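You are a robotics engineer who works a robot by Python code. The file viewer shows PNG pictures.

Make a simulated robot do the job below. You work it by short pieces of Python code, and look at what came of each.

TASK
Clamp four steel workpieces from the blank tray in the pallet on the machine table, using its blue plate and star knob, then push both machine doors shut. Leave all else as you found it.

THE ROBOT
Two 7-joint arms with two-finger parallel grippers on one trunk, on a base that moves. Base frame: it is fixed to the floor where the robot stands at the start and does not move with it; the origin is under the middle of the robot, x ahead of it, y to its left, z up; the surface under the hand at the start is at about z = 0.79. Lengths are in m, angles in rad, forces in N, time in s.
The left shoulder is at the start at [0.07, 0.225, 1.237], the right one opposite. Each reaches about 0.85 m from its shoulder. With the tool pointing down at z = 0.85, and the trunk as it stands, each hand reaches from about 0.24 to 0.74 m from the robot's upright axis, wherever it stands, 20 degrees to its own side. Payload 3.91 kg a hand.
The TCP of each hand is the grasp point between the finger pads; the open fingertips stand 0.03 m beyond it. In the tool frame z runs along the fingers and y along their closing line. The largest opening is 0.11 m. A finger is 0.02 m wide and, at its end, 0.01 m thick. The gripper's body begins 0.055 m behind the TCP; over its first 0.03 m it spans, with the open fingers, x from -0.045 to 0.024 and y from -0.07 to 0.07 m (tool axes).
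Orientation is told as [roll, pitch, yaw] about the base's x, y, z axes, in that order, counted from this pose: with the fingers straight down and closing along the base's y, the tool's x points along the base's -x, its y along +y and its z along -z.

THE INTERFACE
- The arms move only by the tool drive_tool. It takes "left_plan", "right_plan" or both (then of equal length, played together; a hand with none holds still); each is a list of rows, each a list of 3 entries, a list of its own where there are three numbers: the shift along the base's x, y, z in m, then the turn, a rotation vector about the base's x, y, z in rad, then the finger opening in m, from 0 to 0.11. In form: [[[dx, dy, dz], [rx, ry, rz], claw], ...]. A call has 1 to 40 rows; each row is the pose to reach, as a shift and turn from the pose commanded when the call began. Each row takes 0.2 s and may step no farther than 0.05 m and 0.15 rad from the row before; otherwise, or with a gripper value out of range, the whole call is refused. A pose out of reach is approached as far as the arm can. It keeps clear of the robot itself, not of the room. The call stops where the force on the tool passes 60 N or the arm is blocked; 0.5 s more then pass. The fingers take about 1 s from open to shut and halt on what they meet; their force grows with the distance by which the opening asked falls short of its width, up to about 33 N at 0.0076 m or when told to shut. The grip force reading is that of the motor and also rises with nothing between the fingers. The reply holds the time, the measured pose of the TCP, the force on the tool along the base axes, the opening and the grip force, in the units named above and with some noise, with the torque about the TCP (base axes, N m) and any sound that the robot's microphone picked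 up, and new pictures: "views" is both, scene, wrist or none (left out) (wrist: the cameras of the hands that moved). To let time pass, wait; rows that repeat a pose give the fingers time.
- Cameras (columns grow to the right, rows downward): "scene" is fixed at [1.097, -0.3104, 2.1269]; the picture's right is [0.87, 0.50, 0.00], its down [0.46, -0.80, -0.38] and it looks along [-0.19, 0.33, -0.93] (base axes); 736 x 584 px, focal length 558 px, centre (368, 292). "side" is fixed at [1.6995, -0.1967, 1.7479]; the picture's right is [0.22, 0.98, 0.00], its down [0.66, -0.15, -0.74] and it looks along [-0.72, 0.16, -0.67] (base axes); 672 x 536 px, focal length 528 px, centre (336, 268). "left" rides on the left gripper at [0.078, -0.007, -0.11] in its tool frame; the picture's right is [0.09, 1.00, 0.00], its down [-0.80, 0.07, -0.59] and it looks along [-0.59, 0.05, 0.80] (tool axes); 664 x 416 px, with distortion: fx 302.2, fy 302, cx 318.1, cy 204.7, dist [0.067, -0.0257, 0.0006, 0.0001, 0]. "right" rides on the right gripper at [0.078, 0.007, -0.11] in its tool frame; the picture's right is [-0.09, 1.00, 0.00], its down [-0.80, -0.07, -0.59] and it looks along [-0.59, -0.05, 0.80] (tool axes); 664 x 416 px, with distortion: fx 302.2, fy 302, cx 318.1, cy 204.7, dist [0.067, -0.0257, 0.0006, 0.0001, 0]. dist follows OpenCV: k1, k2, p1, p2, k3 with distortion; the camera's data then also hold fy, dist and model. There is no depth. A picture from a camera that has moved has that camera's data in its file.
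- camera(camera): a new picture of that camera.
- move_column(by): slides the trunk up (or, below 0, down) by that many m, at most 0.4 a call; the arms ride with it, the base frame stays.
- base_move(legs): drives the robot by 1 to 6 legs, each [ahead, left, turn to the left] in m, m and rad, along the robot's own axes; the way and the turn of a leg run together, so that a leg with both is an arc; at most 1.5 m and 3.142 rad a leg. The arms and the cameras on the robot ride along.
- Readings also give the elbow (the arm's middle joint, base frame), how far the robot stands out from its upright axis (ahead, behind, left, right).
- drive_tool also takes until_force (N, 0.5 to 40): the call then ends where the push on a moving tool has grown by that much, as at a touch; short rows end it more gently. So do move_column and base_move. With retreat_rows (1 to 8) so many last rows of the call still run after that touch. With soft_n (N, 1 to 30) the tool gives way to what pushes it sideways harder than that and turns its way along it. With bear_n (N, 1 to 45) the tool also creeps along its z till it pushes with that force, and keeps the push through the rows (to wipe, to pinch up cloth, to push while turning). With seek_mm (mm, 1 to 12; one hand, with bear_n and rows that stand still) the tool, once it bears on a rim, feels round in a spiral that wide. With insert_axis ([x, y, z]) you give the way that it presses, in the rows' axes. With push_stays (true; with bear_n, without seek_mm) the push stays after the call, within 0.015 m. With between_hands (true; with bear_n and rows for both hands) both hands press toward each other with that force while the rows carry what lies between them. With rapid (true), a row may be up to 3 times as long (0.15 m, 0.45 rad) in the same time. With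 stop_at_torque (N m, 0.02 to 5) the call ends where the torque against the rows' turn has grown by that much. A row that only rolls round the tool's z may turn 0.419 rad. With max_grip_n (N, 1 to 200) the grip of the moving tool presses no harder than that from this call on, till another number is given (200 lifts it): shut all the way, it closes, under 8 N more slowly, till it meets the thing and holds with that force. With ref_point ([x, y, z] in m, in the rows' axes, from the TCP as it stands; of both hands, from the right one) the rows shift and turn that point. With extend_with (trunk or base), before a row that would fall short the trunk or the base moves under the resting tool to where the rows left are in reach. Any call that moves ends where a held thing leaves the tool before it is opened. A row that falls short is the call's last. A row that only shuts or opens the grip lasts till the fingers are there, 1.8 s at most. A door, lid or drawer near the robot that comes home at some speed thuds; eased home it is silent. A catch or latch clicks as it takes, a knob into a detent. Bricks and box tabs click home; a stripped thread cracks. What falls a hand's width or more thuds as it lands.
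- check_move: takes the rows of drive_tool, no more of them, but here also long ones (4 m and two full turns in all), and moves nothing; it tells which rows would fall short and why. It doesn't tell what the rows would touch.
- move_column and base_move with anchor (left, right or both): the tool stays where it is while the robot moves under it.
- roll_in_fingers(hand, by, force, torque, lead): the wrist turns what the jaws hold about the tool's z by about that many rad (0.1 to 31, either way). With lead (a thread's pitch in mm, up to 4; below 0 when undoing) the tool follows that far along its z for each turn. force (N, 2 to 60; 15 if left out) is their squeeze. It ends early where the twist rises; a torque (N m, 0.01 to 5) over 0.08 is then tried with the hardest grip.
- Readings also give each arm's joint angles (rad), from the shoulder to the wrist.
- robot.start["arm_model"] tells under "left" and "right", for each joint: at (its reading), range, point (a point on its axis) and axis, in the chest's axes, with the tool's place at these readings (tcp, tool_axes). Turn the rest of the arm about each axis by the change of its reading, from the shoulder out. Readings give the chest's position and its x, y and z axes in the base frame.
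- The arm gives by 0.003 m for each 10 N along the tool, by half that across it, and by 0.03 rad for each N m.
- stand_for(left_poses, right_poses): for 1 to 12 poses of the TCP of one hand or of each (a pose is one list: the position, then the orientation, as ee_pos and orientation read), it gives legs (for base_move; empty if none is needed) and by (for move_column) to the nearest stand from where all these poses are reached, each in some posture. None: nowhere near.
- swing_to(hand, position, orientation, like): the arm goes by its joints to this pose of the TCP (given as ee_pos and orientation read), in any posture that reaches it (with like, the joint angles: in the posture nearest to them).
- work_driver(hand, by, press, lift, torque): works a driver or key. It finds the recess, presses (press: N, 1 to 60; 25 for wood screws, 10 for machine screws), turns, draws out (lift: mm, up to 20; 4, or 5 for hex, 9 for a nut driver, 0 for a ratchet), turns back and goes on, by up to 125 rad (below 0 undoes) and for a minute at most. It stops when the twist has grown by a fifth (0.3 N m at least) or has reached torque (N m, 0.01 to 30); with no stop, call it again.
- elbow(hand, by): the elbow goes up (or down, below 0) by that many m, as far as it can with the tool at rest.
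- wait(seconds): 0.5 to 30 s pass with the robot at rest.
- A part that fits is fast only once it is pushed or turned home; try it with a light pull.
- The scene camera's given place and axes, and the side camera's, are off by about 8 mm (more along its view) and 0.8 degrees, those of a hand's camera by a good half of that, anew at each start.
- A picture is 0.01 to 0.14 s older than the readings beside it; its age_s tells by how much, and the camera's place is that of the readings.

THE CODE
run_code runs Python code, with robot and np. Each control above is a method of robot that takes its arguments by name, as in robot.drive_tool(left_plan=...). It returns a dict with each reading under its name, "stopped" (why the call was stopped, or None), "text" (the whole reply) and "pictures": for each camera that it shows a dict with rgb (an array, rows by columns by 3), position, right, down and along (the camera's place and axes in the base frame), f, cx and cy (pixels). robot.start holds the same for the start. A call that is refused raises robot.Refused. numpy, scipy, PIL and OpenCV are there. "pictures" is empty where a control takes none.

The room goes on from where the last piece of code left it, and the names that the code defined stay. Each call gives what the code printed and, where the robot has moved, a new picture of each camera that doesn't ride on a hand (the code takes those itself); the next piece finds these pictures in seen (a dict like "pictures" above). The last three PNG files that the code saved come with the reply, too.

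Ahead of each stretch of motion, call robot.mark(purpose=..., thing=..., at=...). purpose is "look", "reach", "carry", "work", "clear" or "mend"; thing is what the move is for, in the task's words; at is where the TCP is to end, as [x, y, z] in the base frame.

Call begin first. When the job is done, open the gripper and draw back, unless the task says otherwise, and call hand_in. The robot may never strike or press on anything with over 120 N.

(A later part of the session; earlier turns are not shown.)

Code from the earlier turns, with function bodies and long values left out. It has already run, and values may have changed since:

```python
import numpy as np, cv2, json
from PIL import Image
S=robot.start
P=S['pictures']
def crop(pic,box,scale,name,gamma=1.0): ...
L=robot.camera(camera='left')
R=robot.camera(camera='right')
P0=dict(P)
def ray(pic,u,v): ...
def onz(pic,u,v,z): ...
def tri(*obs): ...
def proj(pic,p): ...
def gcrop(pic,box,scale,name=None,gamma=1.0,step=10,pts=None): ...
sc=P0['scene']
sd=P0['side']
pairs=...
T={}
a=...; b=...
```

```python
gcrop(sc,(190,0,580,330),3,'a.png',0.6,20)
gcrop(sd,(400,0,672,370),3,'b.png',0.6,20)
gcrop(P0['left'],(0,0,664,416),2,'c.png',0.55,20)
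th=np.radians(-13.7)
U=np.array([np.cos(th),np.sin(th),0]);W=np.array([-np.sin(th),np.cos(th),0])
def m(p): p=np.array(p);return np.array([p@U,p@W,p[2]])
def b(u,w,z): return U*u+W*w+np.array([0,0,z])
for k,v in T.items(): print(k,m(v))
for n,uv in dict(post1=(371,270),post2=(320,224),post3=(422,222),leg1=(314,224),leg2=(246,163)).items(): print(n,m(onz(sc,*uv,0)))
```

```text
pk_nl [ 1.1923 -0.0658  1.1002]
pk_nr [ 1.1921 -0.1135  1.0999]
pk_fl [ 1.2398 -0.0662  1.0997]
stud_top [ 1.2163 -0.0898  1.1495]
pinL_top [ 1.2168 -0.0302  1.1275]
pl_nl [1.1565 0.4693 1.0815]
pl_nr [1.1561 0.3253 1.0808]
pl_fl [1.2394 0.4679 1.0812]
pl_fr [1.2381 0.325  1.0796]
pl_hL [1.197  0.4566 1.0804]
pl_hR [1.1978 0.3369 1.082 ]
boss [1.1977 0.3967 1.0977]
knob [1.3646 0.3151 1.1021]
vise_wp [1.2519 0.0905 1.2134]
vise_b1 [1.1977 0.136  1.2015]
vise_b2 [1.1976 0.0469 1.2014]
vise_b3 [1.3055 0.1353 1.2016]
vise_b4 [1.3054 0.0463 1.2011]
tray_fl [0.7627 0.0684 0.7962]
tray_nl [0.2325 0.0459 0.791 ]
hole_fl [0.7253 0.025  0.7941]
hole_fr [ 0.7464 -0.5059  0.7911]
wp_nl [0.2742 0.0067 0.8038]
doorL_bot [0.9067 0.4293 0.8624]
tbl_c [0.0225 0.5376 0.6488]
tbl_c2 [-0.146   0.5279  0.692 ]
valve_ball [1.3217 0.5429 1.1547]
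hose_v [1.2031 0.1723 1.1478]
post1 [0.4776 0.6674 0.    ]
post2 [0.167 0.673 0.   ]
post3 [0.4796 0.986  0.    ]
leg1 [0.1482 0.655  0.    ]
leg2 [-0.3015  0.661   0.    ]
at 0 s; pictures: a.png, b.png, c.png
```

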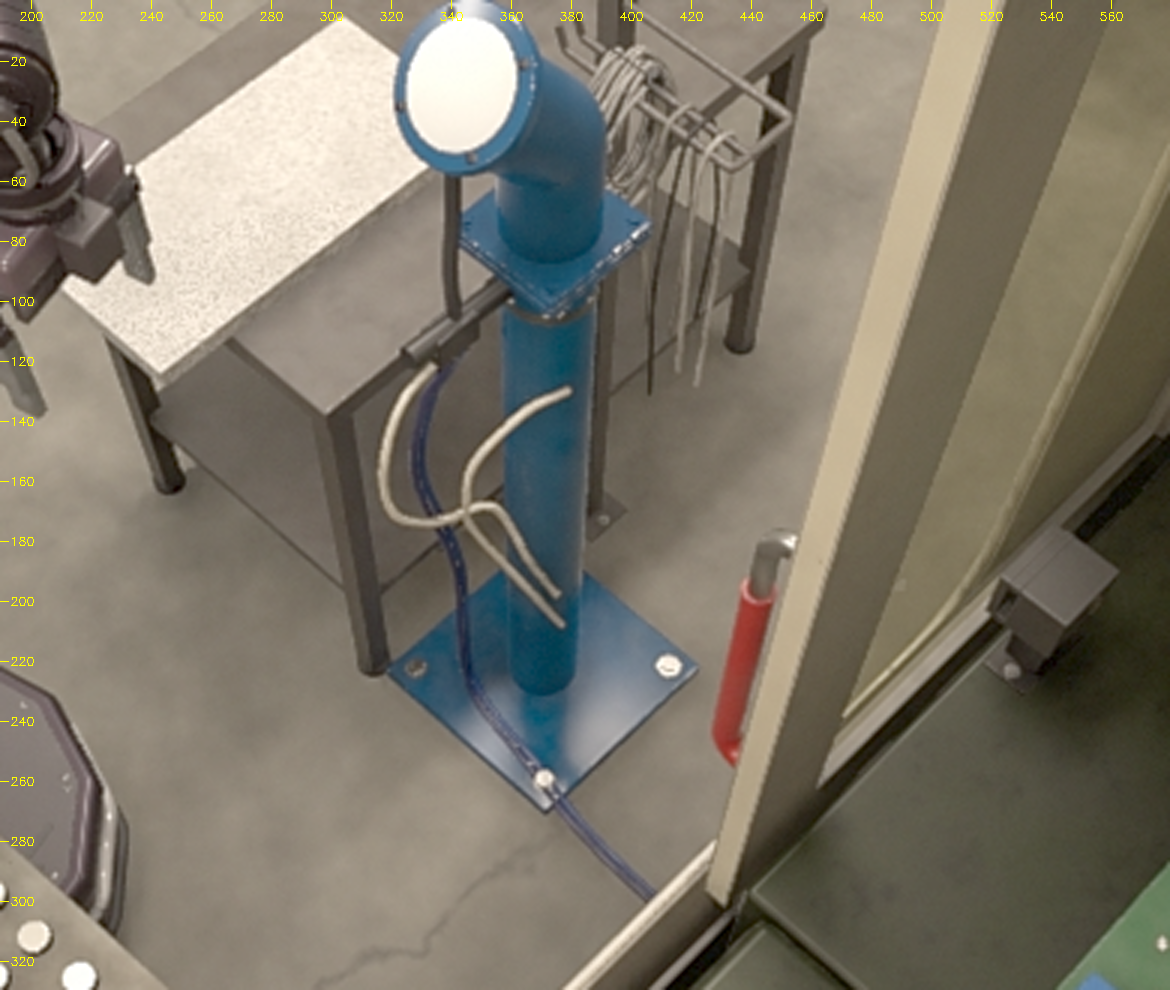

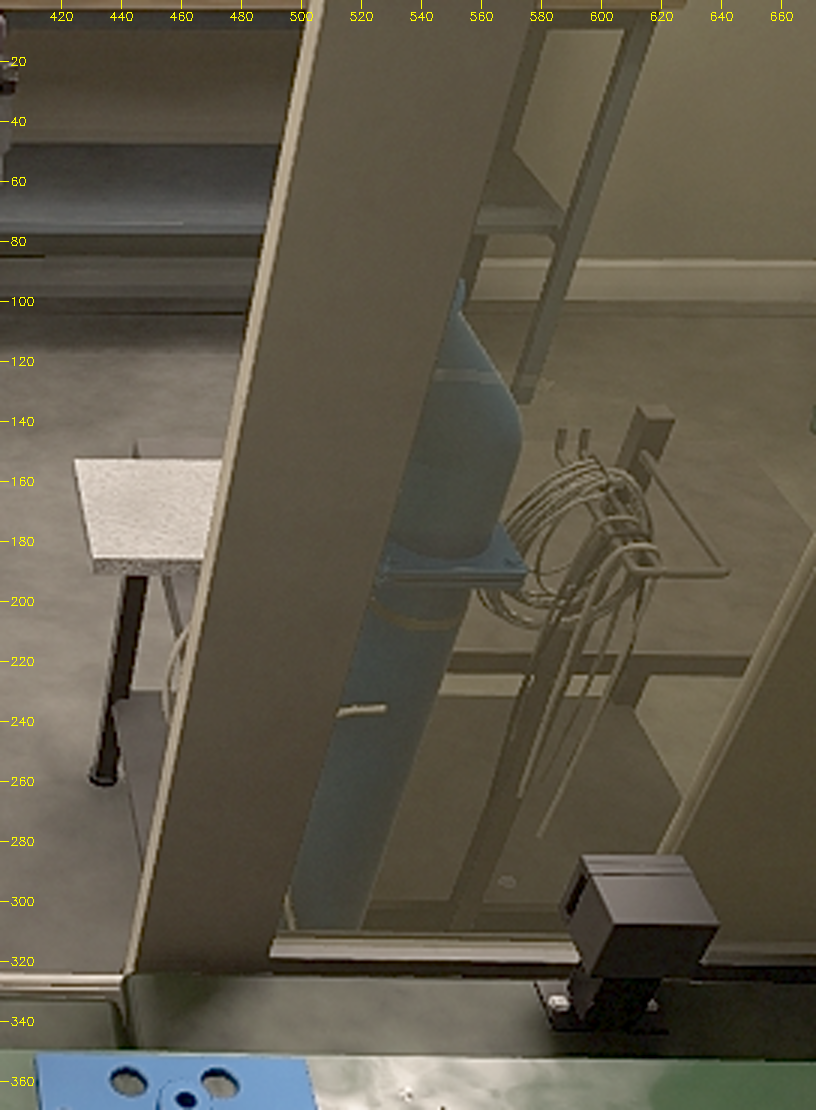

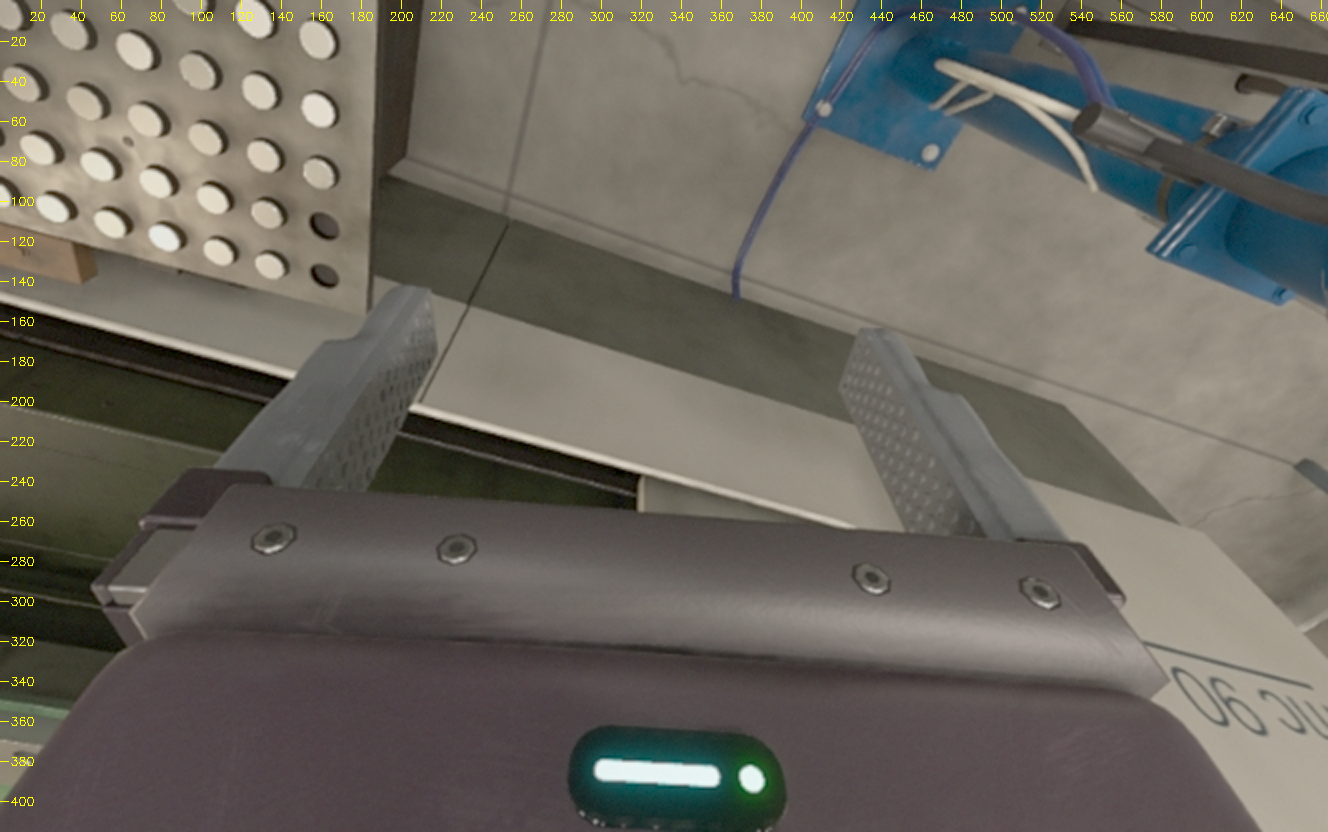

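```python
from scipy.optimize import least_squares
from scipy.spatial.transform import Rotation as Rot
# tray grid: i = row from near (0) to far (8), j = column from left (0) to right (11)
def Hfit(d):
    a=np.array(list(d.keys()),float);bb=np.array(list(d.values()),float)
    return cv2.findHomography(a,bb)[0]
def und(pic,uv):
    uv=np.array(uv,float).reshape(-1,1,2)
    K=np.array([[pic['f'],0,pic['cx']],[0,pic.get('fy',pic['f']),pic['cy']],[0,0,1.]])
    return cv2.undistortPoints(uv,K,np.array(pic.get('dist',np.zeros(5)),float)).reshape(-1,2)
def dis(pic,xy):
    xy=np.array(xy,float).reshape(-1,2)
    p=pic['position']+pic['along']+xy[:,:1]*pic['right']+xy[:,1:]*pic['down']
    return proj(pic,p).reshape(-1,2)
seeds={'scene':{(0,0):(142.6,257.5),(6,0):(231.7,340),(8,9):(123,514.5),(0,8):(18.5,366)},
'side':{(0,0):(279.5,187.5),(6,0):(272,256.5),(8,9):(99.3,288.3),(0,10):(128,189)},
'right':{(3,0):(373.5,51),(6,0):(353.5,149),(8,9):(129.5,176),(4,10):(58,47.5)},
'left':{(3,0):(158,19),(6,0):(159,85),(8,4):(55,110),(8,1):(135,131.5),(5,4):(11,41)}}
empty={(7,0),(8,0)}|{(i,11) for i in range(9)}|{(6,10),(7,10),(8,10)}
def blob(pic,uv,r):
    g=pic['rgb'].astype(float).mean(2);u,v=uv
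    x0,y0=int(u-2*r),int(v-2*r)
    if x0<0 or y0<0 or x0+4*r+1>=g.shape[1] or y0+4*r+1>=g.shape[0]: return None
    c=cv2.resize(g[y0:y0+4*r+1,x0:x0+4*r+1],None,fx=4,fy=4,interpolation=cv2.INTER_CUBIC)
    cu,cv=int((u-x0+.5)*4),int((v-y0+.5)*4)
    fg=c[cv-4:cv+4,cu-4:cu+4].mean();bg=np.median(c)
    if fg-bg<45: return None
    n,lab,st,ce=cv2.connectedComponentsWithStats((c>(fg+bg*0.8)/2).astype(np.uint8))
    l=lab[cv,cu]
    if l==0: return None
    q=np.array([x0+(ce[l][0]+.5)/4-.5,y0+(ce[l][1]+.5)/4-.5])
    return q if np.linalg.norm(q-uv)<1.6 else None
G={}
for k,d in seeds.items():
    pic=P0[k];H=Hfit({a:und(pic,v)[0] for a,v in d.items()});G[k]={}
    for i in range(9):
        for j in range(12):
            if (i,j) in empty: continue
            q=H@[i,j,1];uv=dis(pic,q[:2]/q[2])[0]
            r={'scene':6,'side':5,'right':9,'left':9}[k]
            if abs(uv).max()>2000: continue
            o=blob(pic,uv,r)
            if o is not None: G[k][(i,j)]=o
    print(k,len(G[k]))
def adj(pic,x):
    q=dict(pic);R=Rot.from_rotvec(x[3:6]).as_matrix()
    q['position']=pic['position']+x[:3]
    for a in('right','down','along'): q[a]=R@pic[a]
    return q
names=['scene','side','right','left']
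good=['pk_nl','pk_nr','pk_fl','stud_top','pinL_top','pl_nl','pl_nr','pl_fl','pl_hL','pl_hR','boss','knob','vise_wp','vise_b1','vise_b2','vise_b3','vise_b4']
def gridp(g,ij):
    ij=np.array(ij,float).reshape(-1,2);a=g[3]
    return g[:3]+ij[:,:1]*g[4]*np.array([np.cos(a),np.sin(a),0])+ij[:,1:]*g[5]*np.array([np.sin(a),-np.cos(a),0])
def res(x):
    r=[];C={}
    for n,k in enumerate(names):
        c=x[6*n:6*n+6];C[k]=adj(P0[k],c);s=1 if n<2 else .55
        r+=[c[:3]/(.006*s),c[3:]/(.009*s)]
        ij=list(G[k]);r.append(((proj(C[k],gridp(x[24:30],ij))-np.array([G[k][a] for a in ij]))/.4).ravel())
    pts=x[30:].reshape(-1,3)
    r.append(((proj(C['scene'],pts)-np.array([pairs[k][0] for k in good]))/.4).ravel())
    r.append(((proj(C['side'],pts)-np.array([pairs[k][1] for k in good]))/.4).ravel())
    return np.concatenate(r)
x0=np.r_[np.zeros(24),0.268,-0.058,0.803,-0.197,0.0564,0.0483,np.array([T[k] for k in good]).ravel()]
so=least_squares(res,x0,loss='soft_l1');x=so.x
print(x[:24].reshape(4,6),x[24:30],np.sqrt(np.mean(so.fun**2)))
C={k:adj(P0[k],x[6*n:6*n+6]) for n,k in enumerate(names)};ADJ={k:x[6*n:6*n+6] for n,k in enumerate(names)}
grid=x[24:30].copy()
for k,(a,bb) in pairs.items():
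    p,r=tri((C['scene'],*a),(C['side'],*bb));T[k]=p;print(k,p,m(p),np.round(r,4))
```

```text
scene 91
side 93
right 46
left 0
Traceback (most recent call last):
  File "code5", line 67, in <module>
    so=least_squares(res,x0,loss='soft_l1');x=so.x
  File "code5", line 61, in res
    ij=list(G[k]);r.append(((proj(C[k],gridp(x[24:30],ij))-np.array([G[k][a] for a in ij]))/.4).ravel())
                             ~~~~~~~~~~~~~~~~~~~~~~~~~~~~~^~~~~~~~~~~~~~~~~~~~~~~~~~~~~~~~
ValueError: operands could not be broadcast together with shapes (0,2) (0,)
at 0 s; pictures: none, as the robot has not moved
```

```python
k='left';d={(4,0):(158,19),(6,0):(159,85),(8,4):(55,110),(8,1):(135,131.5),(6,5):(11,41)}
pic=P0[k];H=Hfit({a:und(pic,v)[0] for a,v in d.items()});G[k]={}
for i in range(3,9):
    for j in range(7):
        if (i,j) in empty: continue
        q=H@[i,j,1];uv=dis(pic,q[:2]/q[2])[0]
        o=blob(pic,uv,9)
        if o is not None: G[k][(i,j)]=o
print(len(G[k]))
so=least_squares(res,x0,loss='soft_l1');x=so.x
print(x[:24].reshape(4,6),x[24:30],np.sqrt(np.mean(so.fun**2)))
C={k:adj(P0[k],x[6*n:6*n+6]) for n,k in enumerate(names)};ADJ={k:x[6*n:6*n+6] for n,k in enumerate(names)}
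grid=x[24:30].copy()
for k,(a,bb) in pairs.items():
    p,r=tri((C['scene'],*a),(C['side'],*bb));T[k]=p;print(k,p,m(p),np.round(r,4))
sc,sd,cl,cr=C['scene'],C['side'],C['left'],C['right']
print('--')
def t(n,*o):
    p,r=tri(*o);print(n,m(p),np.round(r,4));return p
t('postbolt',(sc,371.3,259),(cl,411.5,53),(cr,516.5,46.5))
t('postbolt2',(sc,412.5,221.5),(cl,465,76),(cr,578,57.5))
t('flange',(sc,373,102),(cl,573,124))
t('flange2',(sc,406.5,74),(cl,643,151),(sd,575,189))
t('pipe end',(sc,325,118),(cl,541,59))
t('seam top',(sc,340,376),(cl,209,204),(cr,381,249))
t('tray fl',(sc,287.5,368.5),(cl,184,156),(cr,360,207))
t('cable',(cl,368,148),(cr,466,139))
for n,uv in dict(cab=(203,78),mach=(255,109),mach2=(532,202),line=(256,97)).items(): print(n,m(onz(cl,*uv,0)))
```

```text
7
[[-0.0093 -0.0016  0.0008 -0.006  -0.0075 -0.0057]
 [ 0.002   0.0023  0.0007 -0.0066 -0.0023 -0.005 ]
 [ 0.0049 -0.0001 -0.013   0.0007  0.0007 -0.0022]
 [-0.0021 -0.0001  0.005  -0.0047  0.0027  0.0033]] [ 0.2664 -0.0589  0.7975 -0.2056  0.0565  0.0485] 0.4350504991187576
pk_nl [ 1.1405 -0.3509  1.094 ] [ 1.1912 -0.0708  1.094 ] [0.0002 0.0002]
pk_nr [ 1.1286 -0.3975  1.094 ] [ 1.1907 -0.1189  1.094 ] [0.0002 0.0002]
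pk_fl [ 1.1869 -0.3629  1.0935] [ 1.2391 -0.0715  1.0935] [0. 0.]
stud_top [ 1.1577 -0.3799  1.1437] [ 1.2147 -0.095   1.1437] [0.0001 0.0001]
pinL_top [ 1.173  -0.3219  1.1213] [ 1.2158 -0.0349  1.1213] [0.0001 0.0001]
pl_nl [1.2376 0.1806 1.0739] [1.1597 0.4685 1.0739] [0. 0.]
pl_nr [1.2017 0.0403 1.0733] [1.158  0.3238 1.0733] [0.0001 0.0001]
pl_fl [1.3183 0.159  1.0742] [1.2431 0.4667 1.0742] [0.0001 0.0001]
pl_fr [1.2819 0.02   1.0726] [1.2407 0.3231 1.0726] [0.0006 0.0006]
pl_hL [1.2741 0.1583 1.0731] [1.2004 0.4556 1.0731] [0.0001 0.0001]
pl_hR [1.2454 0.0415 1.0747] [1.2002 0.3353 1.0747] [0.0003 0.0003]
boss [1.2599 0.0999 1.0905] [1.2004 0.3955 1.0905] [0.0001 0.0001]
knob [ 1.403  -0.0203  1.0959] [1.3679 0.3125 1.0959] [0.0003 0.0003]
vise_wp [ 1.2366 -0.2117  1.2071] [1.2515 0.0872 1.2071] [0.0002 0.0002]
vise_b1 [ 1.1949 -0.154   1.1949] [1.1974 0.1334 1.1949] [0.0002 0.0002]
vise_b2 [ 1.1728 -0.2412  1.1952] [1.1965 0.0434 1.1952] [0.0001 0.0001]
vise_b3 [ 1.3002 -0.1809  1.1953] [1.3061 0.1322 1.1953] [0.0002 0.0002]
vise_b4 [ 1.278  -0.2681  1.195 ] [1.3052 0.0422 1.195 ] [0.0002 0.0002]
tray_fl [ 0.7575 -0.1171  0.7888] [0.7636 0.0657 0.7888] [0.0022 0.0022]
tray_nl [ 0.2387 -0.0109  0.7839] [0.2345 0.0459 0.7839] [0.0014 0.0014]
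hole_fl [ 0.7105 -0.1503  0.7868] [0.7259 0.0222 0.7868] [0.0002 0.0002]
hole_fr [ 0.6025 -0.6725  0.788 ] [ 0.7446 -0.5106  0.788 ] [0.001 0.001]
wp_nl [ 0.2694 -0.059   0.7969] [0.2757 0.0065 0.7969] [0.0002 0.0002]
doorL_bot [0.9855 0.2001 0.854 ] [0.9101 0.4278 0.854 ] [0.012 0.012]
tbl_c [0.1555 0.5164 0.6384] [0.0288 0.5385 0.6384] [0.0004 0.0004]
tbl_c2 [-0.0099  0.5476  0.6813] [-0.1393  0.5297  0.6813] [0.0014 0.0014]
valve_ball [1.4168 0.2123 1.1488] [1.3262 0.5418 1.1488] [0.0002 0.0002]
hose_v [ 1.2095 -0.1201  1.1408] [1.2035 0.1698 1.1408] [0.0035 0.0035]
--
postbolt [0.4661 0.6869 0.0214] [0.0008 0.0024 0.002 ]
postbolt2 [0.4718 0.9416 0.0186] [0.0033 0.0034 0.0004]
flange [0.4092 0.7427 0.8756] [0.002 0.002]
flange2 [0.4111 0.8803 0.8858] [0.0041 0.0044 0.0005]
pipe end [0.3423 0.6197 0.8636] [0.0001 0.0001]
seam top [0.8678 0.14   0.792 ] [0.0024 0.0021 0.0039]
tray fl [0.7594 0.0659 0.7778] [0.0014 0.0004 0.0014]
cable [ 0.8943  0.7056 -0.0269] [0.0271 0.0271]
cab [ 0.8474 -0.1146  0.    ]
mach [0.9048 0.1247 0.    ]
mach2 [0.923  1.6966 0.    ]
line [0.8497 0.118  0.    ]
at 0 s; pictures: none, as the robot has not moved
```

```python
p=t('estop',(sc,164.5,226),(sd,333.5,240));print(p)
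zb=p[2]-0.02
print('col corner',onz(sd,312,246,zb), 'base rim',onz(sc,222,290,zb),onz(sc,207,232,zb),onz(sd,355,262,zb),onz(sd,330,292,zb),onz(sd,295,300,zb),onz(sc,80,292,zb))
def onu(pic,uu,vv,u):
    o,d=ray(pic,uu,vv);return m(o+d*(u-o@U)/(d@U))
for u in (0.87,0.89,0.91):
    print(u,'Ldoor',onu(sd,503,2,u),onu(sd,441,323,u),onu(sc,505,2,u),onu(sc,425,296,u),'Rdoor',onu(sd,54,329,u),onu(sd,0,231,u))
print('inner edge')
for u in (0.87,0.89,0.91):
    print(u,'Ldoor',onu(sd,508,2,u),onu(sd,444,323,u),onu(sc,524,2,u),onu(sc,431.5,301,u))
t('R handle low bend',(sd,31,277),(cr,50,238))
for u in (0.80,0.82,0.84): print(u,onu(sc,431,249,u),onu(sc,446,181,u),onu(sc,442,197,u),onu(sd,31,277,u),onu(sd,0,217,u),onu(sc,82,582,u))
print('cab',m(onz(cl,211,2,0)))
AM=S['arm_model']
def fk(h,q,full=False):
    a=AM[h];R=np.eye(3);tt=np.zeros(3);pts=[]
    for i in range(7):
        p=np.array(a['point'][i]);ax=np.array(a['axis'][i]);ax=ax/np.linalg.norm(ax)
        pts.append(R@p+tt)
        Ri=cv2.Rodrigues(ax*(q[i]-a['at'][i]))[0]
        tt=tt+R@(p-Ri@p);R=R@Ri
    tcp=R@np.array(a['tcp'])+tt;Rt=R@np.array(a['tool_axes']).T
    return (tcp,Rt,np.array(pts)) if full else (tcp,Rt)
print(fk('left',np.zeros(7),True))
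R0=np.diag([-1.,1,-1])
def Rof(o): return Rot.from_euler('xyz',o).as_matrix()@R0
poses=[[*gridp(grid,(7,1))[0][:2],0.82,0,0,-1.78],[1.158,-0.38,1.13,0,0,-1.0],[1.158,-0.38,1.22,0,0,-1.0],[1.26,0.1,1.11,0,0,-0.24],[1.403,-0.02,1.11,0,0,-0.24]]
print(robot.stand_for(left_poses=poses)['text'])
```

```text
estop [-0.1232  0.1671  0.2526] [0.0003 0.0003]
[-0.0801  0.1915  0.2526]
col corner [-0.0849  0.0943  0.2326] base rim [0.2516 0.0892 0.2326] [0.0637 0.2564 0.2326] [0.0629 0.2545 0.2326] [0.2168 0.1104 0.2326] [ 0.2289 -0.0355  0.2326] [-0.1928 -0.1744  0.2326]
0.87 Ldoor [0.87   0.4429 1.5156] [0.87   0.4423 0.8184] [0.87   0.4613 1.6558] [0.87   0.4601 0.7294] Rdoor [ 0.87   -0.4829  0.787 ] [ 0.87   -0.4821  1.0874]
0.89 Ldoor [0.89   0.4373 1.5212] [0.89   0.4368 0.8409] [0.89   0.4224 1.692 ] [0.89   0.4213 0.8367] Rdoor [ 0.89   -0.4661  0.8102] [ 0.89   -0.4653  1.1034]
0.91 Ldoor [0.91   0.4318 1.5269] [0.91   0.4313 0.8633] [0.91   0.3835 1.7282] [0.91   0.3825 0.944 ] Rdoor [ 0.91   -0.4492  0.8334] [ 0.91   -0.4486  1.1193]
inner edge
0.87 Ldoor [0.87   0.4501 1.5156] [0.87   0.4493 0.8185] [0.87   0.5101 1.6253] [0.87   0.5083 0.5996]
0.89 Ldoor [0.89   0.4444 1.5212] [0.89   0.4437 0.8409] [0.89   0.4675 1.6639] [0.89   0.4658 0.7169]
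0.91 Ldoor [0.91   0.4387 1.5268] [0.91   0.438  0.8634] [0.91   0.4248 1.7024] [0.91   0.4233 0.8341]
R handle low bend [ 0.8174 -0.5129  0.909 ] [0.0006 0.0006]
0.8 [0.8    0.5579 0.7727] [0.8    0.5508 1.111 ] [0.8    0.5501 1.0474] [ 0.8    -0.5277  0.8928] [ 0.8    -0.5241  1.0699] [ 0.8    -0.533   0.8569]
0.82 [0.82   0.5214 0.8547] [0.82   0.5147 1.1725] [0.82   0.514  1.1127] [ 0.82   -0.5112  0.9118] [ 0.82   -0.5077  1.085 ] [ 0.82   -0.5035  0.9337]
0.84 [0.84   0.4849 0.9366] [0.84   0.4786 1.234 ] [0.84   0.478  1.1781] [ 0.84   -0.4947  0.9309] [ 0.84   -0.4912  1.1001] [ 0.84   -0.474   1.0106]
cab [ 0.5613 -0.1128  0.    ]
(array([ 0.0686,  0.2249, -0.8498]), array([[-1.    , -0.    ,  0.0036],
       [-0.    ,  1.    , -0.0005],
       [-0.0036, -0.0005, -1.    ]]), array([[ 0.0656,  0.1554,  0.0004],
       [ 0.0656,  0.2254,  0.0004],
       [ 0.0659,  0.2254, -0.0896],
       [ 0.0867,  0.2253, -0.2996],
       [ 0.0677,  0.2252, -0.5847],
       [ 0.068 ,  0.2251, -0.6598],
       [ 0.0682,  0.225 , -0.7148]]))
legs: [[0.6, 0.075, 0.0], [0.0, 0.0, -1.571]]
by: 0.0
at 0 s; pictures: scene, side
```

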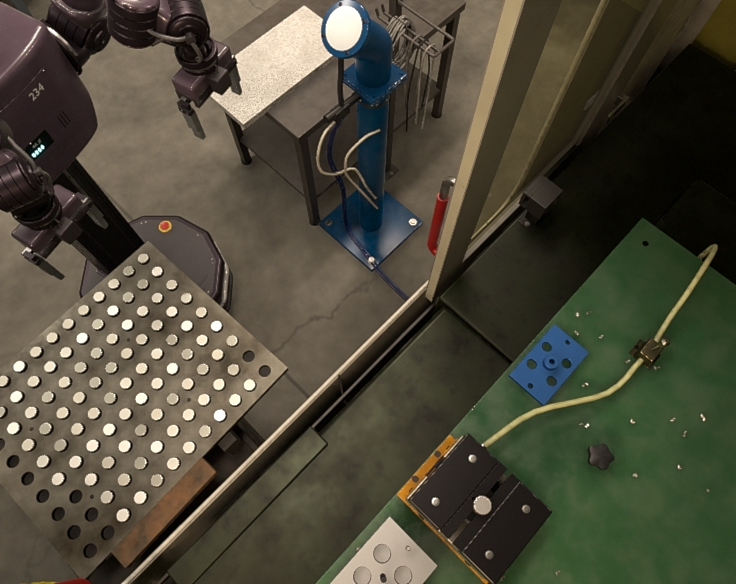

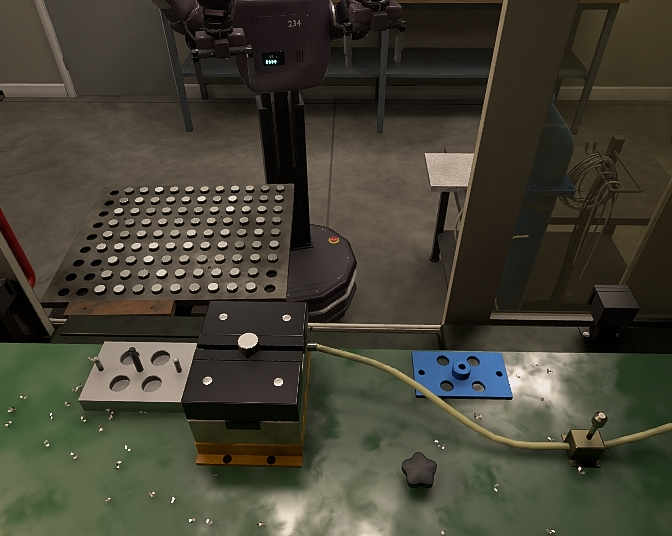

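```python
def chestT(u,w,hd,zc):
    c=b(u,w,zc);R=Rot.from_euler('z',hd).as_matrix();return c+R@[0.0045,0,0],R
def ik(h,p,Rt,ch,q0,ew=None,wq=1e-3):
    c,Rc=ch;pl=Rc.T@(np.array(p)-c);Rl=Rc.T@Rt;rg=np.array(AM[h]['range'])
    q0=np.clip(q0,rg[:,0]+1e-3,rg[:,1]-1e-3)
    def f(q):
        a,R=fk(h,q);return np.r_[a-pl,0.3*cv2.Rodrigues(R@Rl.T)[0].ravel(),wq*(q-q0)]
    s=least_squares(f,q0,bounds=(rg[:,0],rg[:,1]),max_nfev=60)
    return s.x,np.linalg.norm(s.fun[:6]),c+Rc@fk(h,s.x,True)[2][3]
rng=np.random.default_rng(0)
def sols(h,p,yaw,ch,n=24,Rt=None):
    rg=np.array(AM[h]['range']);out=[]
    for _ in range(n):
        q,e,el=ik(h,p,Rof([0,0,yaw]) if Rt is None else Rt,ch,rng.uniform(rg[:,0],rg[:,1]))
        if e<5e-4: out.append((min((q-rg[:,0]).min(),(rg[:,1]-q).min()),q,m(el)))
    out.sort(key=lambda o:-o[0]);return out
ch=chestT(0.56,0.23,-1.5,1.30)
keyp={'tray':b(0.73,-0.15,0.82),'up':b(0.85,-0.13,1.19),'pal_hi':b(1.215,-0.095,1.2),'pal':b(1.215,-0.095,1.13),'plate':b(1.2,0.395,1.105),'knob':b(1.368,0.3125,1.11),'over':b(1.22,0.1,1.28)}
for k,p in keyp.items():
    o=sols('left',p,th,ch,14);print(k)
    for a in o[:6]: print('  ',round(a[0],2),np.round(a[1],2),np.round(a[2],2))
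```

```text
tray
   0.29 [ 0.07 -0.11 -0.24  1.53 -0.98 -1.68  2.49] [0.77 0.18 1.01]
   0.27 [ 1.18  0.33 -1.78  1.48 -1.2  -0.34 -2.32] [0.95 0.   1.19]
   0.19 [ 1.07  0.35 -1.63  1.46 -1.28 -0.44 -2.39] [0.95 0.02 1.16]
   0.0 [ 0.24 -0.02 -0.82  1.4   1.47 -1.73  0.6 ] [0.8  0.14 1.01]
up
   0.0 [ 2.3   0.68 -1.96  1.94 -1.47  0.55 -2.27] [1.02 0.11 1.46]
pal_hi
   0.0 [-0.61  2.5   0.08  1.18 -1.15  0.94  3.  ] [1.01 0.14 1.49]
   0.0 [-0.72  2.37  0.4   1.05 -1.47  0.73  2.79] [1.04 0.14 1.45]
   0.0 [-0.72  2.37  0.4   1.05 -1.47  0.73  2.79] [1.04 0.14 1.45]
   0.0 [ 2.15  0.19  1.95  1.05  1.47  0.73 -1.47] [0.94 0.02 1.45]
   0.0 [-0.61  2.5   0.08  1.18 -1.15  0.94  3.  ] [1.01 0.14 1.49]
pal
   0.0 [ 2.24  0.94 -2.46  1.1  -1.47  0.48  2.84] [1.07 0.16 1.4 ]
   0.0 [ 2.24  0.94 -2.46  1.1  -1.47  0.48  2.84] [1.07 0.16 1.4 ]
   0.0 [-0.63  2.57 -0.17  1.36 -0.59  0.93 -2.88] [1.   0.13 1.49]
   0.0 [-0.74  2.33  0.29  1.21 -1.2   0.71  3.  ] [1.05 0.15 1.44]
   0.0 [ 2.24  0.94 -2.46  1.1  -1.47  0.48  2.84] [1.07 0.16 1.4 ]
   0.0 [ 2.24  0.94 -2.46  1.1  -1.47  0.48  2.84] [1.07 0.16 1.4 ]
plate
   0.05 [-1.06  2.35 -1.84  1.67  1.41  0.34 -2.86] [1.06 0.14 1.4 ]
   0.0 [-0.26  2.54 -1.74  1.82  0.47  0.71  3.  ] [0.99 0.23 1.53]
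   0.0 [ 1.17  2.47 -1.39  1.66 -1.47  0.3   2.07] [0.93 0.49 1.39]
   0.0 [-0.69  2.44 -1.82  1.75  1.04  0.55 -3.  ] [1.04 0.17 1.47]
   0.0 [2.97 0.58 1.42 1.83 0.34 0.73 2.94] [0.98 0.25 1.54]
   0.0 [2.88 0.6  1.4  1.82 0.47 0.71 3.  ] [0.99 0.23 1.53]
knob
   0.4 [-0.57  2.17 -1.49  0.98  0.94  0.94 -2.57] [1.07 0.23 1.43]
   0.37 [-0.65  2.14 -1.53  0.91  1.1   0.88 -2.44] [1.07 0.23 1.42]
   0.24 [ 2.42  1.03  1.58  0.84  1.23  0.81 -2.33] [1.08 0.23 1.4 ]
   0.24 [ 2.42  1.03  1.58  0.84  1.23  0.81 -2.33] [1.08 0.23 1.4 ]
   0.23 [ 0.08  1.97 -0.87  0.84 -1.24  0.8   2.04] [1.07 0.31 1.4 ]
   0.19 [-0.44  2.21 -1.43  1.07  0.63  1.01 -2.81] [1.06 0.24 1.45]
over
   0.06 [ 2.47  0.17  1.64  1.47  1.41  0.91 -2.  ] [0.92 0.08 1.53]
   0.05 [ 0.04  2.51 -0.43  1.5  -1.31  0.96  2.65] [0.97 0.28 1.54]
   0.0 [ 0.03  2.57 -0.49  1.53 -1.2   1.01  2.71] [0.96 0.27 1.55]
   0.0 [ 0.06  2.42 -0.34  1.45 -1.47  0.87  2.58] [0.99 0.29 1.52]
   0.0 [ 2.43  0.18  1.6   1.46  1.47  0.87 -1.98] [0.92 0.07 1.52]
at 0 s; pictures: none, as the robot has not moved
```

```python
for z in (0,0.1,0.2,0.3,0.5): print(z,m(onz(sc,243,417,z)),m(onz(sc,264,441,z)),m(onz(cl,203,78,z)),m(onz(cl,211,2,z)))
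print('vise top',[m(onz(sd,*a,1.194)) for a in [(209.5,301),(181,402),(298,403),(305,302)]])
YAW=th-np.pi
def ikup(h,p,Rt,ch,q0,j5=0.):
    c,Rc=ch;pl=Rc.T@(np.array(p)-c);Rl=Rc.T@Rt;rg=np.array(AM[h]['range'])
    q0=np.clip(q0,rg[:,0]+1e-3,rg[:,1]-1e-3)
    def f(q):
        a,R=fk(h,q);return np.r_[a-pl,0.3*cv2.Rodrigues(R@Rl.T)[0].ravel(),1e-4*(q-q0),3e-3*(q[4]-j5)]
    s=least_squares(f,q0,bounds=(rg[:,0],rg[:,1]),max_nfev=100)
    return s.x,np.linalg.norm(s.fun[:6]),c+Rc@fk(h,s.x,True)[2][3]
keyp={'tray_hi':b(0.73,-0.2,0.95),'tray':b(0.73,-0.2,0.82),'up':b(0.9,-0.17,1.17),'pal_hi':b(1.215,-0.095,1.22),'pal':b(1.24,-0.12,1.13),'over':b(1.22,0.1,1.27),'plate_hi':b(1.2,0.395,1.25),'plate':b(1.2,0.395,1.105),'knob':b(1.368,0.3125,1.11)}
for hd in (-1.25,-1.4):
  for zc in (1.30,1.40):
    ch=chestT(0.565,0.21,hd,zc);print('hd',hd,'zc',zc)
    q=np.array([2,0.2,-2.4,1.4,-0.5,0.5,1.])
    for k,p in keyp.items():
        q,e,el=ikup('left',p,Rof([0,0,YAW]),ch,q);print('  ',k,np.round(q,2),round(e,4),np.round(m(el),2))
```

```text
0 [ 0.5597 -0.1158  0.    ] [ 0.6818 -0.1211  0.    ] [ 0.8474 -0.1146  0.    ] [ 0.5613 -0.1128  0.    ]
0.1 [ 0.5865 -0.1125  0.1   ] [ 0.7029 -0.1176  0.1   ] [ 0.8124 -0.0884  0.1   ] [ 0.5466 -0.0868  0.1   ]
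0.2 [ 0.6133 -0.1092  0.2   ] [ 0.724 -0.114  0.2  ] [ 0.7773 -0.0623  0.2   ] [ 0.5319 -0.0608  0.2   ]
0.3 [ 0.6402 -0.1059  0.3   ] [ 0.7451 -0.1105  0.3   ] [ 0.7423 -0.0362  0.3   ] [ 0.5173 -0.0348  0.3   ]
0.5 [ 0.6938 -0.0993  0.5   ] [ 0.7873 -0.1034  0.5   ] [0.6722 0.0161 0.5   ] [0.488  0.0172 0.5   ]
vise top [array([1.1651, 0.0181, 1.194 ]), array([1.3363, 0.0161, 1.194 ]), array([1.3362, 0.1592, 1.194 ]), array([1.1659, 0.1578, 1.194 ])]
hd -1.25 zc 1.3
   tray_hi [ 2.1  -0.4  -2.54  1.54 -0.38  0.52  1.45] 0.0 [ 0.81 -0.    1.42]
   tray [ 1.61 -0.39 -2.57  1.22 -0.6   0.34  1.2 ] 0.0 [ 0.83 -0.03  1.3 ]
   up [ 2.57  0.08 -2.57  1.72 -0.58  0.88  1.01] 0.0 [0.9  0.13 1.54]
   pal_hi [ 2.22  0.44 -2.57  0.86 -1.47  0.85 -0.39] 0.0087 [1.02 0.14 1.45]
   pal [ 1.88  0.33 -2.57  0.48 -1.43  0.92 -0.49] 0.0009 [1.01 0.08 1.37]
   over [ 2.63  0.98 -2.57  1.4  -1.47  0.48 -0.35] 0.0941 [1.05 0.32 1.45]
   plate_hi [ 2.12  1.24 -2.57  0.2  -1.47  0.52 -1.61] 0.249 [1.08 0.33 1.34]
   plate [ 2.07  1.42 -2.57  0.58 -1.47  0.51 -1.44] 0.1665 [1.07 0.38 1.31]
   knob [ 2.16  1.21 -2.57  0.55 -1.47  0.47 -1.28] 0.0308 [1.08 0.33 1.35]
hd -1.25 zc 1.4
   tray_hi [ 1.73 -0.39 -2.57  1.31 -0.55  0.38  1.27] 0.0 [ 0.83 -0.03  1.43]
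   tray [ 1.18 -0.4  -2.55  0.74 -0.72  0.28  0.89] 0.0001 [ 0.82 -0.01  1.28]
   up [ 2.34  0.08 -2.57  1.73 -0.58  0.65  1.02] 0.0 [0.92 0.09 1.6 ]
   pal_hi [ 2.11  0.52 -2.57  1.01 -1.22  0.75 -0.17] 0.0001 [1.04 0.15 1.52]
   pal [ 1.82  0.42 -2.57  0.72 -1.07  0.8  -0.17] 0.0001 [1.03 0.1  1.45]
   over [ 2.53  1.1  -2.57  1.46 -1.47  0.39 -0.37] 0.0423 [1.07 0.33 1.51]
   plate_hi [ 1.99  1.34 -2.57  0.41 -1.47  0.62 -1.52] 0.1926 [1.08 0.36 1.42]
   plate [-0.25  2.38 -1.2   1.82 -0.01  0.52 -0.3 ] 0.0 [1.01 0.34 1.6 ]
   knob [-0.8   2.21 -0.67  1.1  -0.    0.9  -0.08] 0.0 [1.07 0.29 1.51]
hd -1.4 zc 1.3
   tray_hi [ 2.11 -0.23 -2.57  1.68 -0.42  0.43  1.48] 0.0 [ 0.83 -0.03  1.44]
   tray [ 1.66 -0.21 -2.57  1.38 -0.58  0.25  1.27] 0.0 [ 0.85 -0.06  1.31]
   up [ 2.6   0.31 -2.57  1.84 -0.79  0.79  0.94] 0.0 [0.94 0.12 1.54]
   pal_hi [ 2.39  0.75 -2.57  1.11 -1.47  0.65 -0.29] 0.0202 [1.05 0.16 1.45]
   pal [ 2.11  0.67 -2.57  0.88 -1.35  0.72 -0.34] 0.0001 [1.05 0.11 1.41]
   over [ 2.6   1.14 -2.57  1.26 -1.47  0.35 -0.43] 0.1605 [1.08 0.27 1.41]
   plate_hi [ 0.62  2.57 -1.04  1.56 -1.47  0.75 -1.16] 0.0035 [0.91 0.43 1.5 ]
   plate [ 0.29  2.57 -1.45  1.84 -0.48  0.71 -0.62] 0.0001 [0.94 0.37 1.53]
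   knob [-0.35  2.26 -1.13  1.17 -0.    1.04 -0.14] 0.0 [1.05 0.27 1.46]
hd -1.4 zc 1.4
   tray_hi [ 1.76 -0.21 -2.57  1.46 -0.55  0.28  1.32] 0.0 [ 0.85 -0.06  1.44]
   tray [ 1.29 -0.23 -2.57  0.99 -0.63  0.2   1.06] 0.0 [ 0.84 -0.05  1.31]
   up [ 2.36  0.33 -2.57  1.86 -0.74  0.55  0.97] 0.0 [0.96 0.07 1.59]
   pal_hi [ 2.24  0.81 -2.57  1.17 -1.32  0.59 -0.2 ] 0.0 [1.06 0.16 1.52]
   pal [ 1.95  0.72 -2.57  0.96 -1.1   0.64 -0.16] 0.0 [1.06 0.11 1.47]
   over [ 2.49  1.25 -2.57  1.33 -1.47  0.28 -0.45] 0.1078 [1.09 0.28 1.47]
   plate_hi [ 0.64  1.5  -2.57  0.03 -1.47  2.01 -1.86] 0.1641 [1.08 0.35 1.36]
   plate [ 0.65  1.32 -2.16  0.03 -1.47  1.52 -1.72] 0.131 [1.08 0.31 1.32]
   knob [ 1.36  1.21 -2.17  0.03 -1.47  0.79 -1.53] 0.0135 [1.1  0.24 1.36]
at 0 s; pictures: none, as the robot has not moved
```

```python
def Rx(a): return Rot.from_rotvec([a,0,0]).as_matrix()
def Ry(a): return Rot.from_rotvec([0,a,0]).as_matrix()
def Rz(a): return Rot.from_rotvec([0,0,a]).as_matrix()
AX={}
for h in ('left','right'):
    R_0=fk(h,np.zeros(7))[1];AX[h]=[np.round(cv2.Rodrigues(fk(h,np.eye(7)[i]*.1)[1]@R_0.T)[0].ravel()*10) for i in range(7)];print(h,AX[h])
def wrap(a): return (a+np.pi)%(2*np.pi)-np.pi
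def aik(h,p,Rt,ch,psi):
    # psi=0 elbow down, positive = outward
    c,Rc=ch;sg=1 if h=='left' else -1;A=AX[h]
    pl=Rc.T@(np.array(p)-c);Rl=Rc.T@Rt;s=np.array([.0656,.225*sg,0]);wr=pl-0.19*Rl[:,2];d=wr-s;D=np.linalg.norm(d)
    a=np.array([.02,0,-.3]);f=np.array([-.02,0,-.36]);la,lf=np.linalg.norm(a),np.linalg.norm(f)
    cc=(D*D-la*la-lf*lf)/(2*la*lf)
    if abs(cc)>1: return []
    q4=np.arccos(cc)+np.arctan(.02/.3)+np.arctan(.02/.36);R4=cv2.Rodrigues(A[3]*q4)[0]
    d0=a+R4@f;n0=d0/np.linalg.norm(d0);e0=a-(a@n0)*n0;e0/=np.linalg.norm(e0)
    n=d/D;dn=np.array([0,0,-1.])+n[2]*n;dn/=np.linalg.norm(dn);e=dn*np.cos(psi)+np.cross(n,dn)*np.sin(psi)*sg
    Rs=np.c_[n,e,np.cross(n,e)]@np.c_[n0,e0,np.cross(n0,e0)].T
    Rw=(Rs@R4).T@Rl@R0.T
    e1=Rot.from_matrix(Rs).as_euler('YXZ');e2=Rot.from_matrix(Rw).as_euler('ZYZ');out=[];rg=np.array(AM[h]['range'])
    for s1 in (e1,np.array([e1[0]+np.pi,np.pi-e1[1],e1[2]+np.pi])):
        for s2 in (e2,np.array([e2[0]+np.pi,-e2[1],e2[2]+np.pi])):
            q=wrap(np.array([s1[0]*A[0][1],s1[1]*A[1][0],s1[2]*A[2][2],q4,s2[0]*A[4][2],s2[1]*A[5][1],s2[2]*A[6][2]]))
            out.append((min((q-rg[:,0]).min(),(rg[:,1]-q).min()),q,c+Rc@(s+Rs@a)))
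    return sorted(out,key=lambda o:-o[0])
import warnings;warnings.filterwarnings('ignore')
psis=np.radians(np.arange(-180,180,15))
def table(h,kp,Rt,ch):
    print(' '*9,' '.join('%4d'%round(np.degrees(p)) for p in psis))
    for k,p in kp.items():
        o=[aik(h,p,Rt,ch,ps) for ps in psis]
        print('%-9s'%k,' '.join('%4d'%round(100*a[0][0]) if a and a[0][0]>0 else '   .' for a in o))
for hd,zc,yaw in ((-1.4,1.42,th),(-1.4,1.36,th),(-1.4,1.36,YAW),(-1.65,1.42,th)):
    print(hd,zc,yaw);table('left',keyp,Rof([0,0,yaw]),chestT(0.565,0.21,hd,zc))
```

```text
left [array([ 0., -1.,  0.]), array([ 1., -0.,  0.]), array([-0.,  0.,  1.]), array([ 0., -1.,  0.]), array([ 1., -0.,  0.]), array([ 0., -1.,  0.]), array([-0.,  0.,  1.])]
right [array([-0., -1.,  0.]), array([-1., -0., -0.]), array([ 0., -0., -1.]), array([ 0., -1.,  0.]), array([-1.,  0., -0.]), array([-0., -1.,  0.]), array([ 0., -0., -1.])]
-1.4 1.42 -0.23911010752322315
          -180 -165 -150 -135 -120 -105  -90  -75  -60  -45  -30  -15    0   15   30   45   60   75   90  105  120  135  150  165
tray_hi      .    .    .    .    .    .    .    .    .    .    .   13   29   37   42   50   61   73   69   46   25    7    .    .
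tray         .    .    .    .    .    .    .    .    .    .    .   13   25   36   44   50   53   53   49   39   16    .    .    .
up           .    .    .    .    .    .    .    .    .    .    .    .    .    .    .    0   16   34   53   56   25    1    .    .
pal_hi       .    .   12   30   20   14   12   14   15    2    .    .    .    .    .    2   15   30   45   33   35   31   13    .
pal          .    .    4   24   34   27   24   25   29   24   16   11    9   11   16   24   34   46   59   66   22    3   10    1
over        15   31   43   37   29   25   24   19    0    .    .    .    .    .    .    .    0   19   37   56   45   28   10    .
plate_hi     .   10   35   60   66   59   40   21    3    .    .    .    .    .    .    .    3    .    .    .    .    .    .    .
plate       28   26   51   70   66   65   63   46   29   15    3    .    .    .    3   15   24    1    1    8   15   21   26   28
knob        52   37   41   47   55   64   62   50   39   29   22   17   15   17   22   29   39   37   42   58   74   73   68   61
-1.4 1.36 -0.23911010752322315
          -180 -165 -150 -135 -120 -105  -90  -75  -60  -45  -30  -15    0   15   30   45   60   75   90  105  120  135  150  165
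tray_hi      .    .    .    .    .    .    .    .    .    .    .   10   19   21   27   36   48   63   74   51   30   12    .    .
tray         .    .    .    .    .    .    .    .    .    .    .   14   28   41   52   60   64   64   60   42   20    0    .    .
up           .    .    .    .    .    .    .    .    .    .    .    .    .    .    .    .    6   24   44   59   27    3    .    .
pal_hi       .    .   16   28   19   13   12   15    6    .    .    .    .    .    .    .    6   21   36   27   44   27    9    .
pal          .    .    9   29   30   24   22   23   24   13    4    .    .    .    4   13   24   36   50   53   10   21   14    .
over         7   24   41   32   26   24   26   10    .    .    .    .    .    .    .    .    .   10   28   46   37   20    2    .
plate_hi     .    8   32   55   67   49   31   12    .    .    .    .    .    .    .    .    .    4    .    .    .    .    .    .
plate       12   14   42   68   68   68   54   35   18    2    .    .    .    .    .    2   18    .    .    3    7    9   11   12
knob        41   49   55   62   69   66   53   40   28   18    9    4    2    4    9   18   28   40   53   66   65   61   55   48
-1.4 1.36 -3.3807027611130165
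          -180 -165 -150 -135 -120 -105  -90  -75  -60  -45  -30  -15    0   15   30   45   60   75   90  105  120  135  150  165
tray_hi      .    .    .    .    .    .    .    .    .    .    .   10   19   21   27   36   48   63   74   51   30   12    .    .
tray         .    .    .    .    .    .    .    .    .    .    .   14   28   41   52   60   64   64   60   42   20    0    .    .
up           .    .    .    .    .    .    .    .    .    .    .    .    .    .    .    .    6   24   44   59   27    3    .    .
pal_hi       .    .   16   28   19   13   12   15    6    .    .    .    .    .    .    .    6   21   36   27   44   27    9    .
pal          .    .    9   29   30   24   22   23   24   13    4    .    .    .    4   13   24   36   50   53   10   21   14    .
over         7   24   41   32   26   24   26   10    .    .    .    .    .    .    .    .    .   10   28   46   37   20    2    .
plate_hi     .    8   32   55   67   49   31   12    .    .    .    .    .    .    .    .    .    4    .    .    .    .    .    .
plate       12   14   42   68   68   68   54   35   18    2    .    .    .    .    .    2   18    .    .    3    7    9   11   12
knob        41   49   55   62   69   66   53   40   28   18    9    4    2    4    9   18   28   40   53   66   65   61   55   48
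-1.65 1.42 -0.23911010752322315
          -180 -165 -150 -135 -120 -105  -90  -75  -60  -45  -30  -15    0   15   30   45   60   75   90  105  120  135  150  165
tray_hi      .    .    .    .    .    .    .    .    .    .    .   20   33   34   40   49   60   73   75   46   21    1    .    .
tray         .    .    .    .    .    .    .    .    .    .    5   22   38   53   66   76   83   86   72   46   21    .    .    .
up           .    .    .    .    .    .    .    .    .    .    .    .    .    .    .    .   14   34   41   22   41   22    .    .
pal_hi      11   22   34   48   44   39   37   28   13    .    .    .    .    .    .    .   13   28   45   62   61   44   26    9
pal          9    7   20   35   51   51   47   44   31   19   10    4    2    4   10   19   31   44   59   36   66   59   42   25
over         .   21   43   62   59   56   37   18    .    .    .    .    .    .    .    .    .   18   29   25   18   10    1    .
plate_hi     .    3   12   38   67   59   40   22    5    .    .    .    .    .    .    .    0    .    .    .    .    .    .    .
plate       26   36   44   48   84   70   56   46   30   17    6    .    .    .    6   17   17    .    .    .    .    .    5   15
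knob        64   66   54   74   64   59   58   50   40   31   24   20   18   20   24   31   28   30   34   39   44   50   55   60
at 0 s; pictures: none, as the robot has not moved
```

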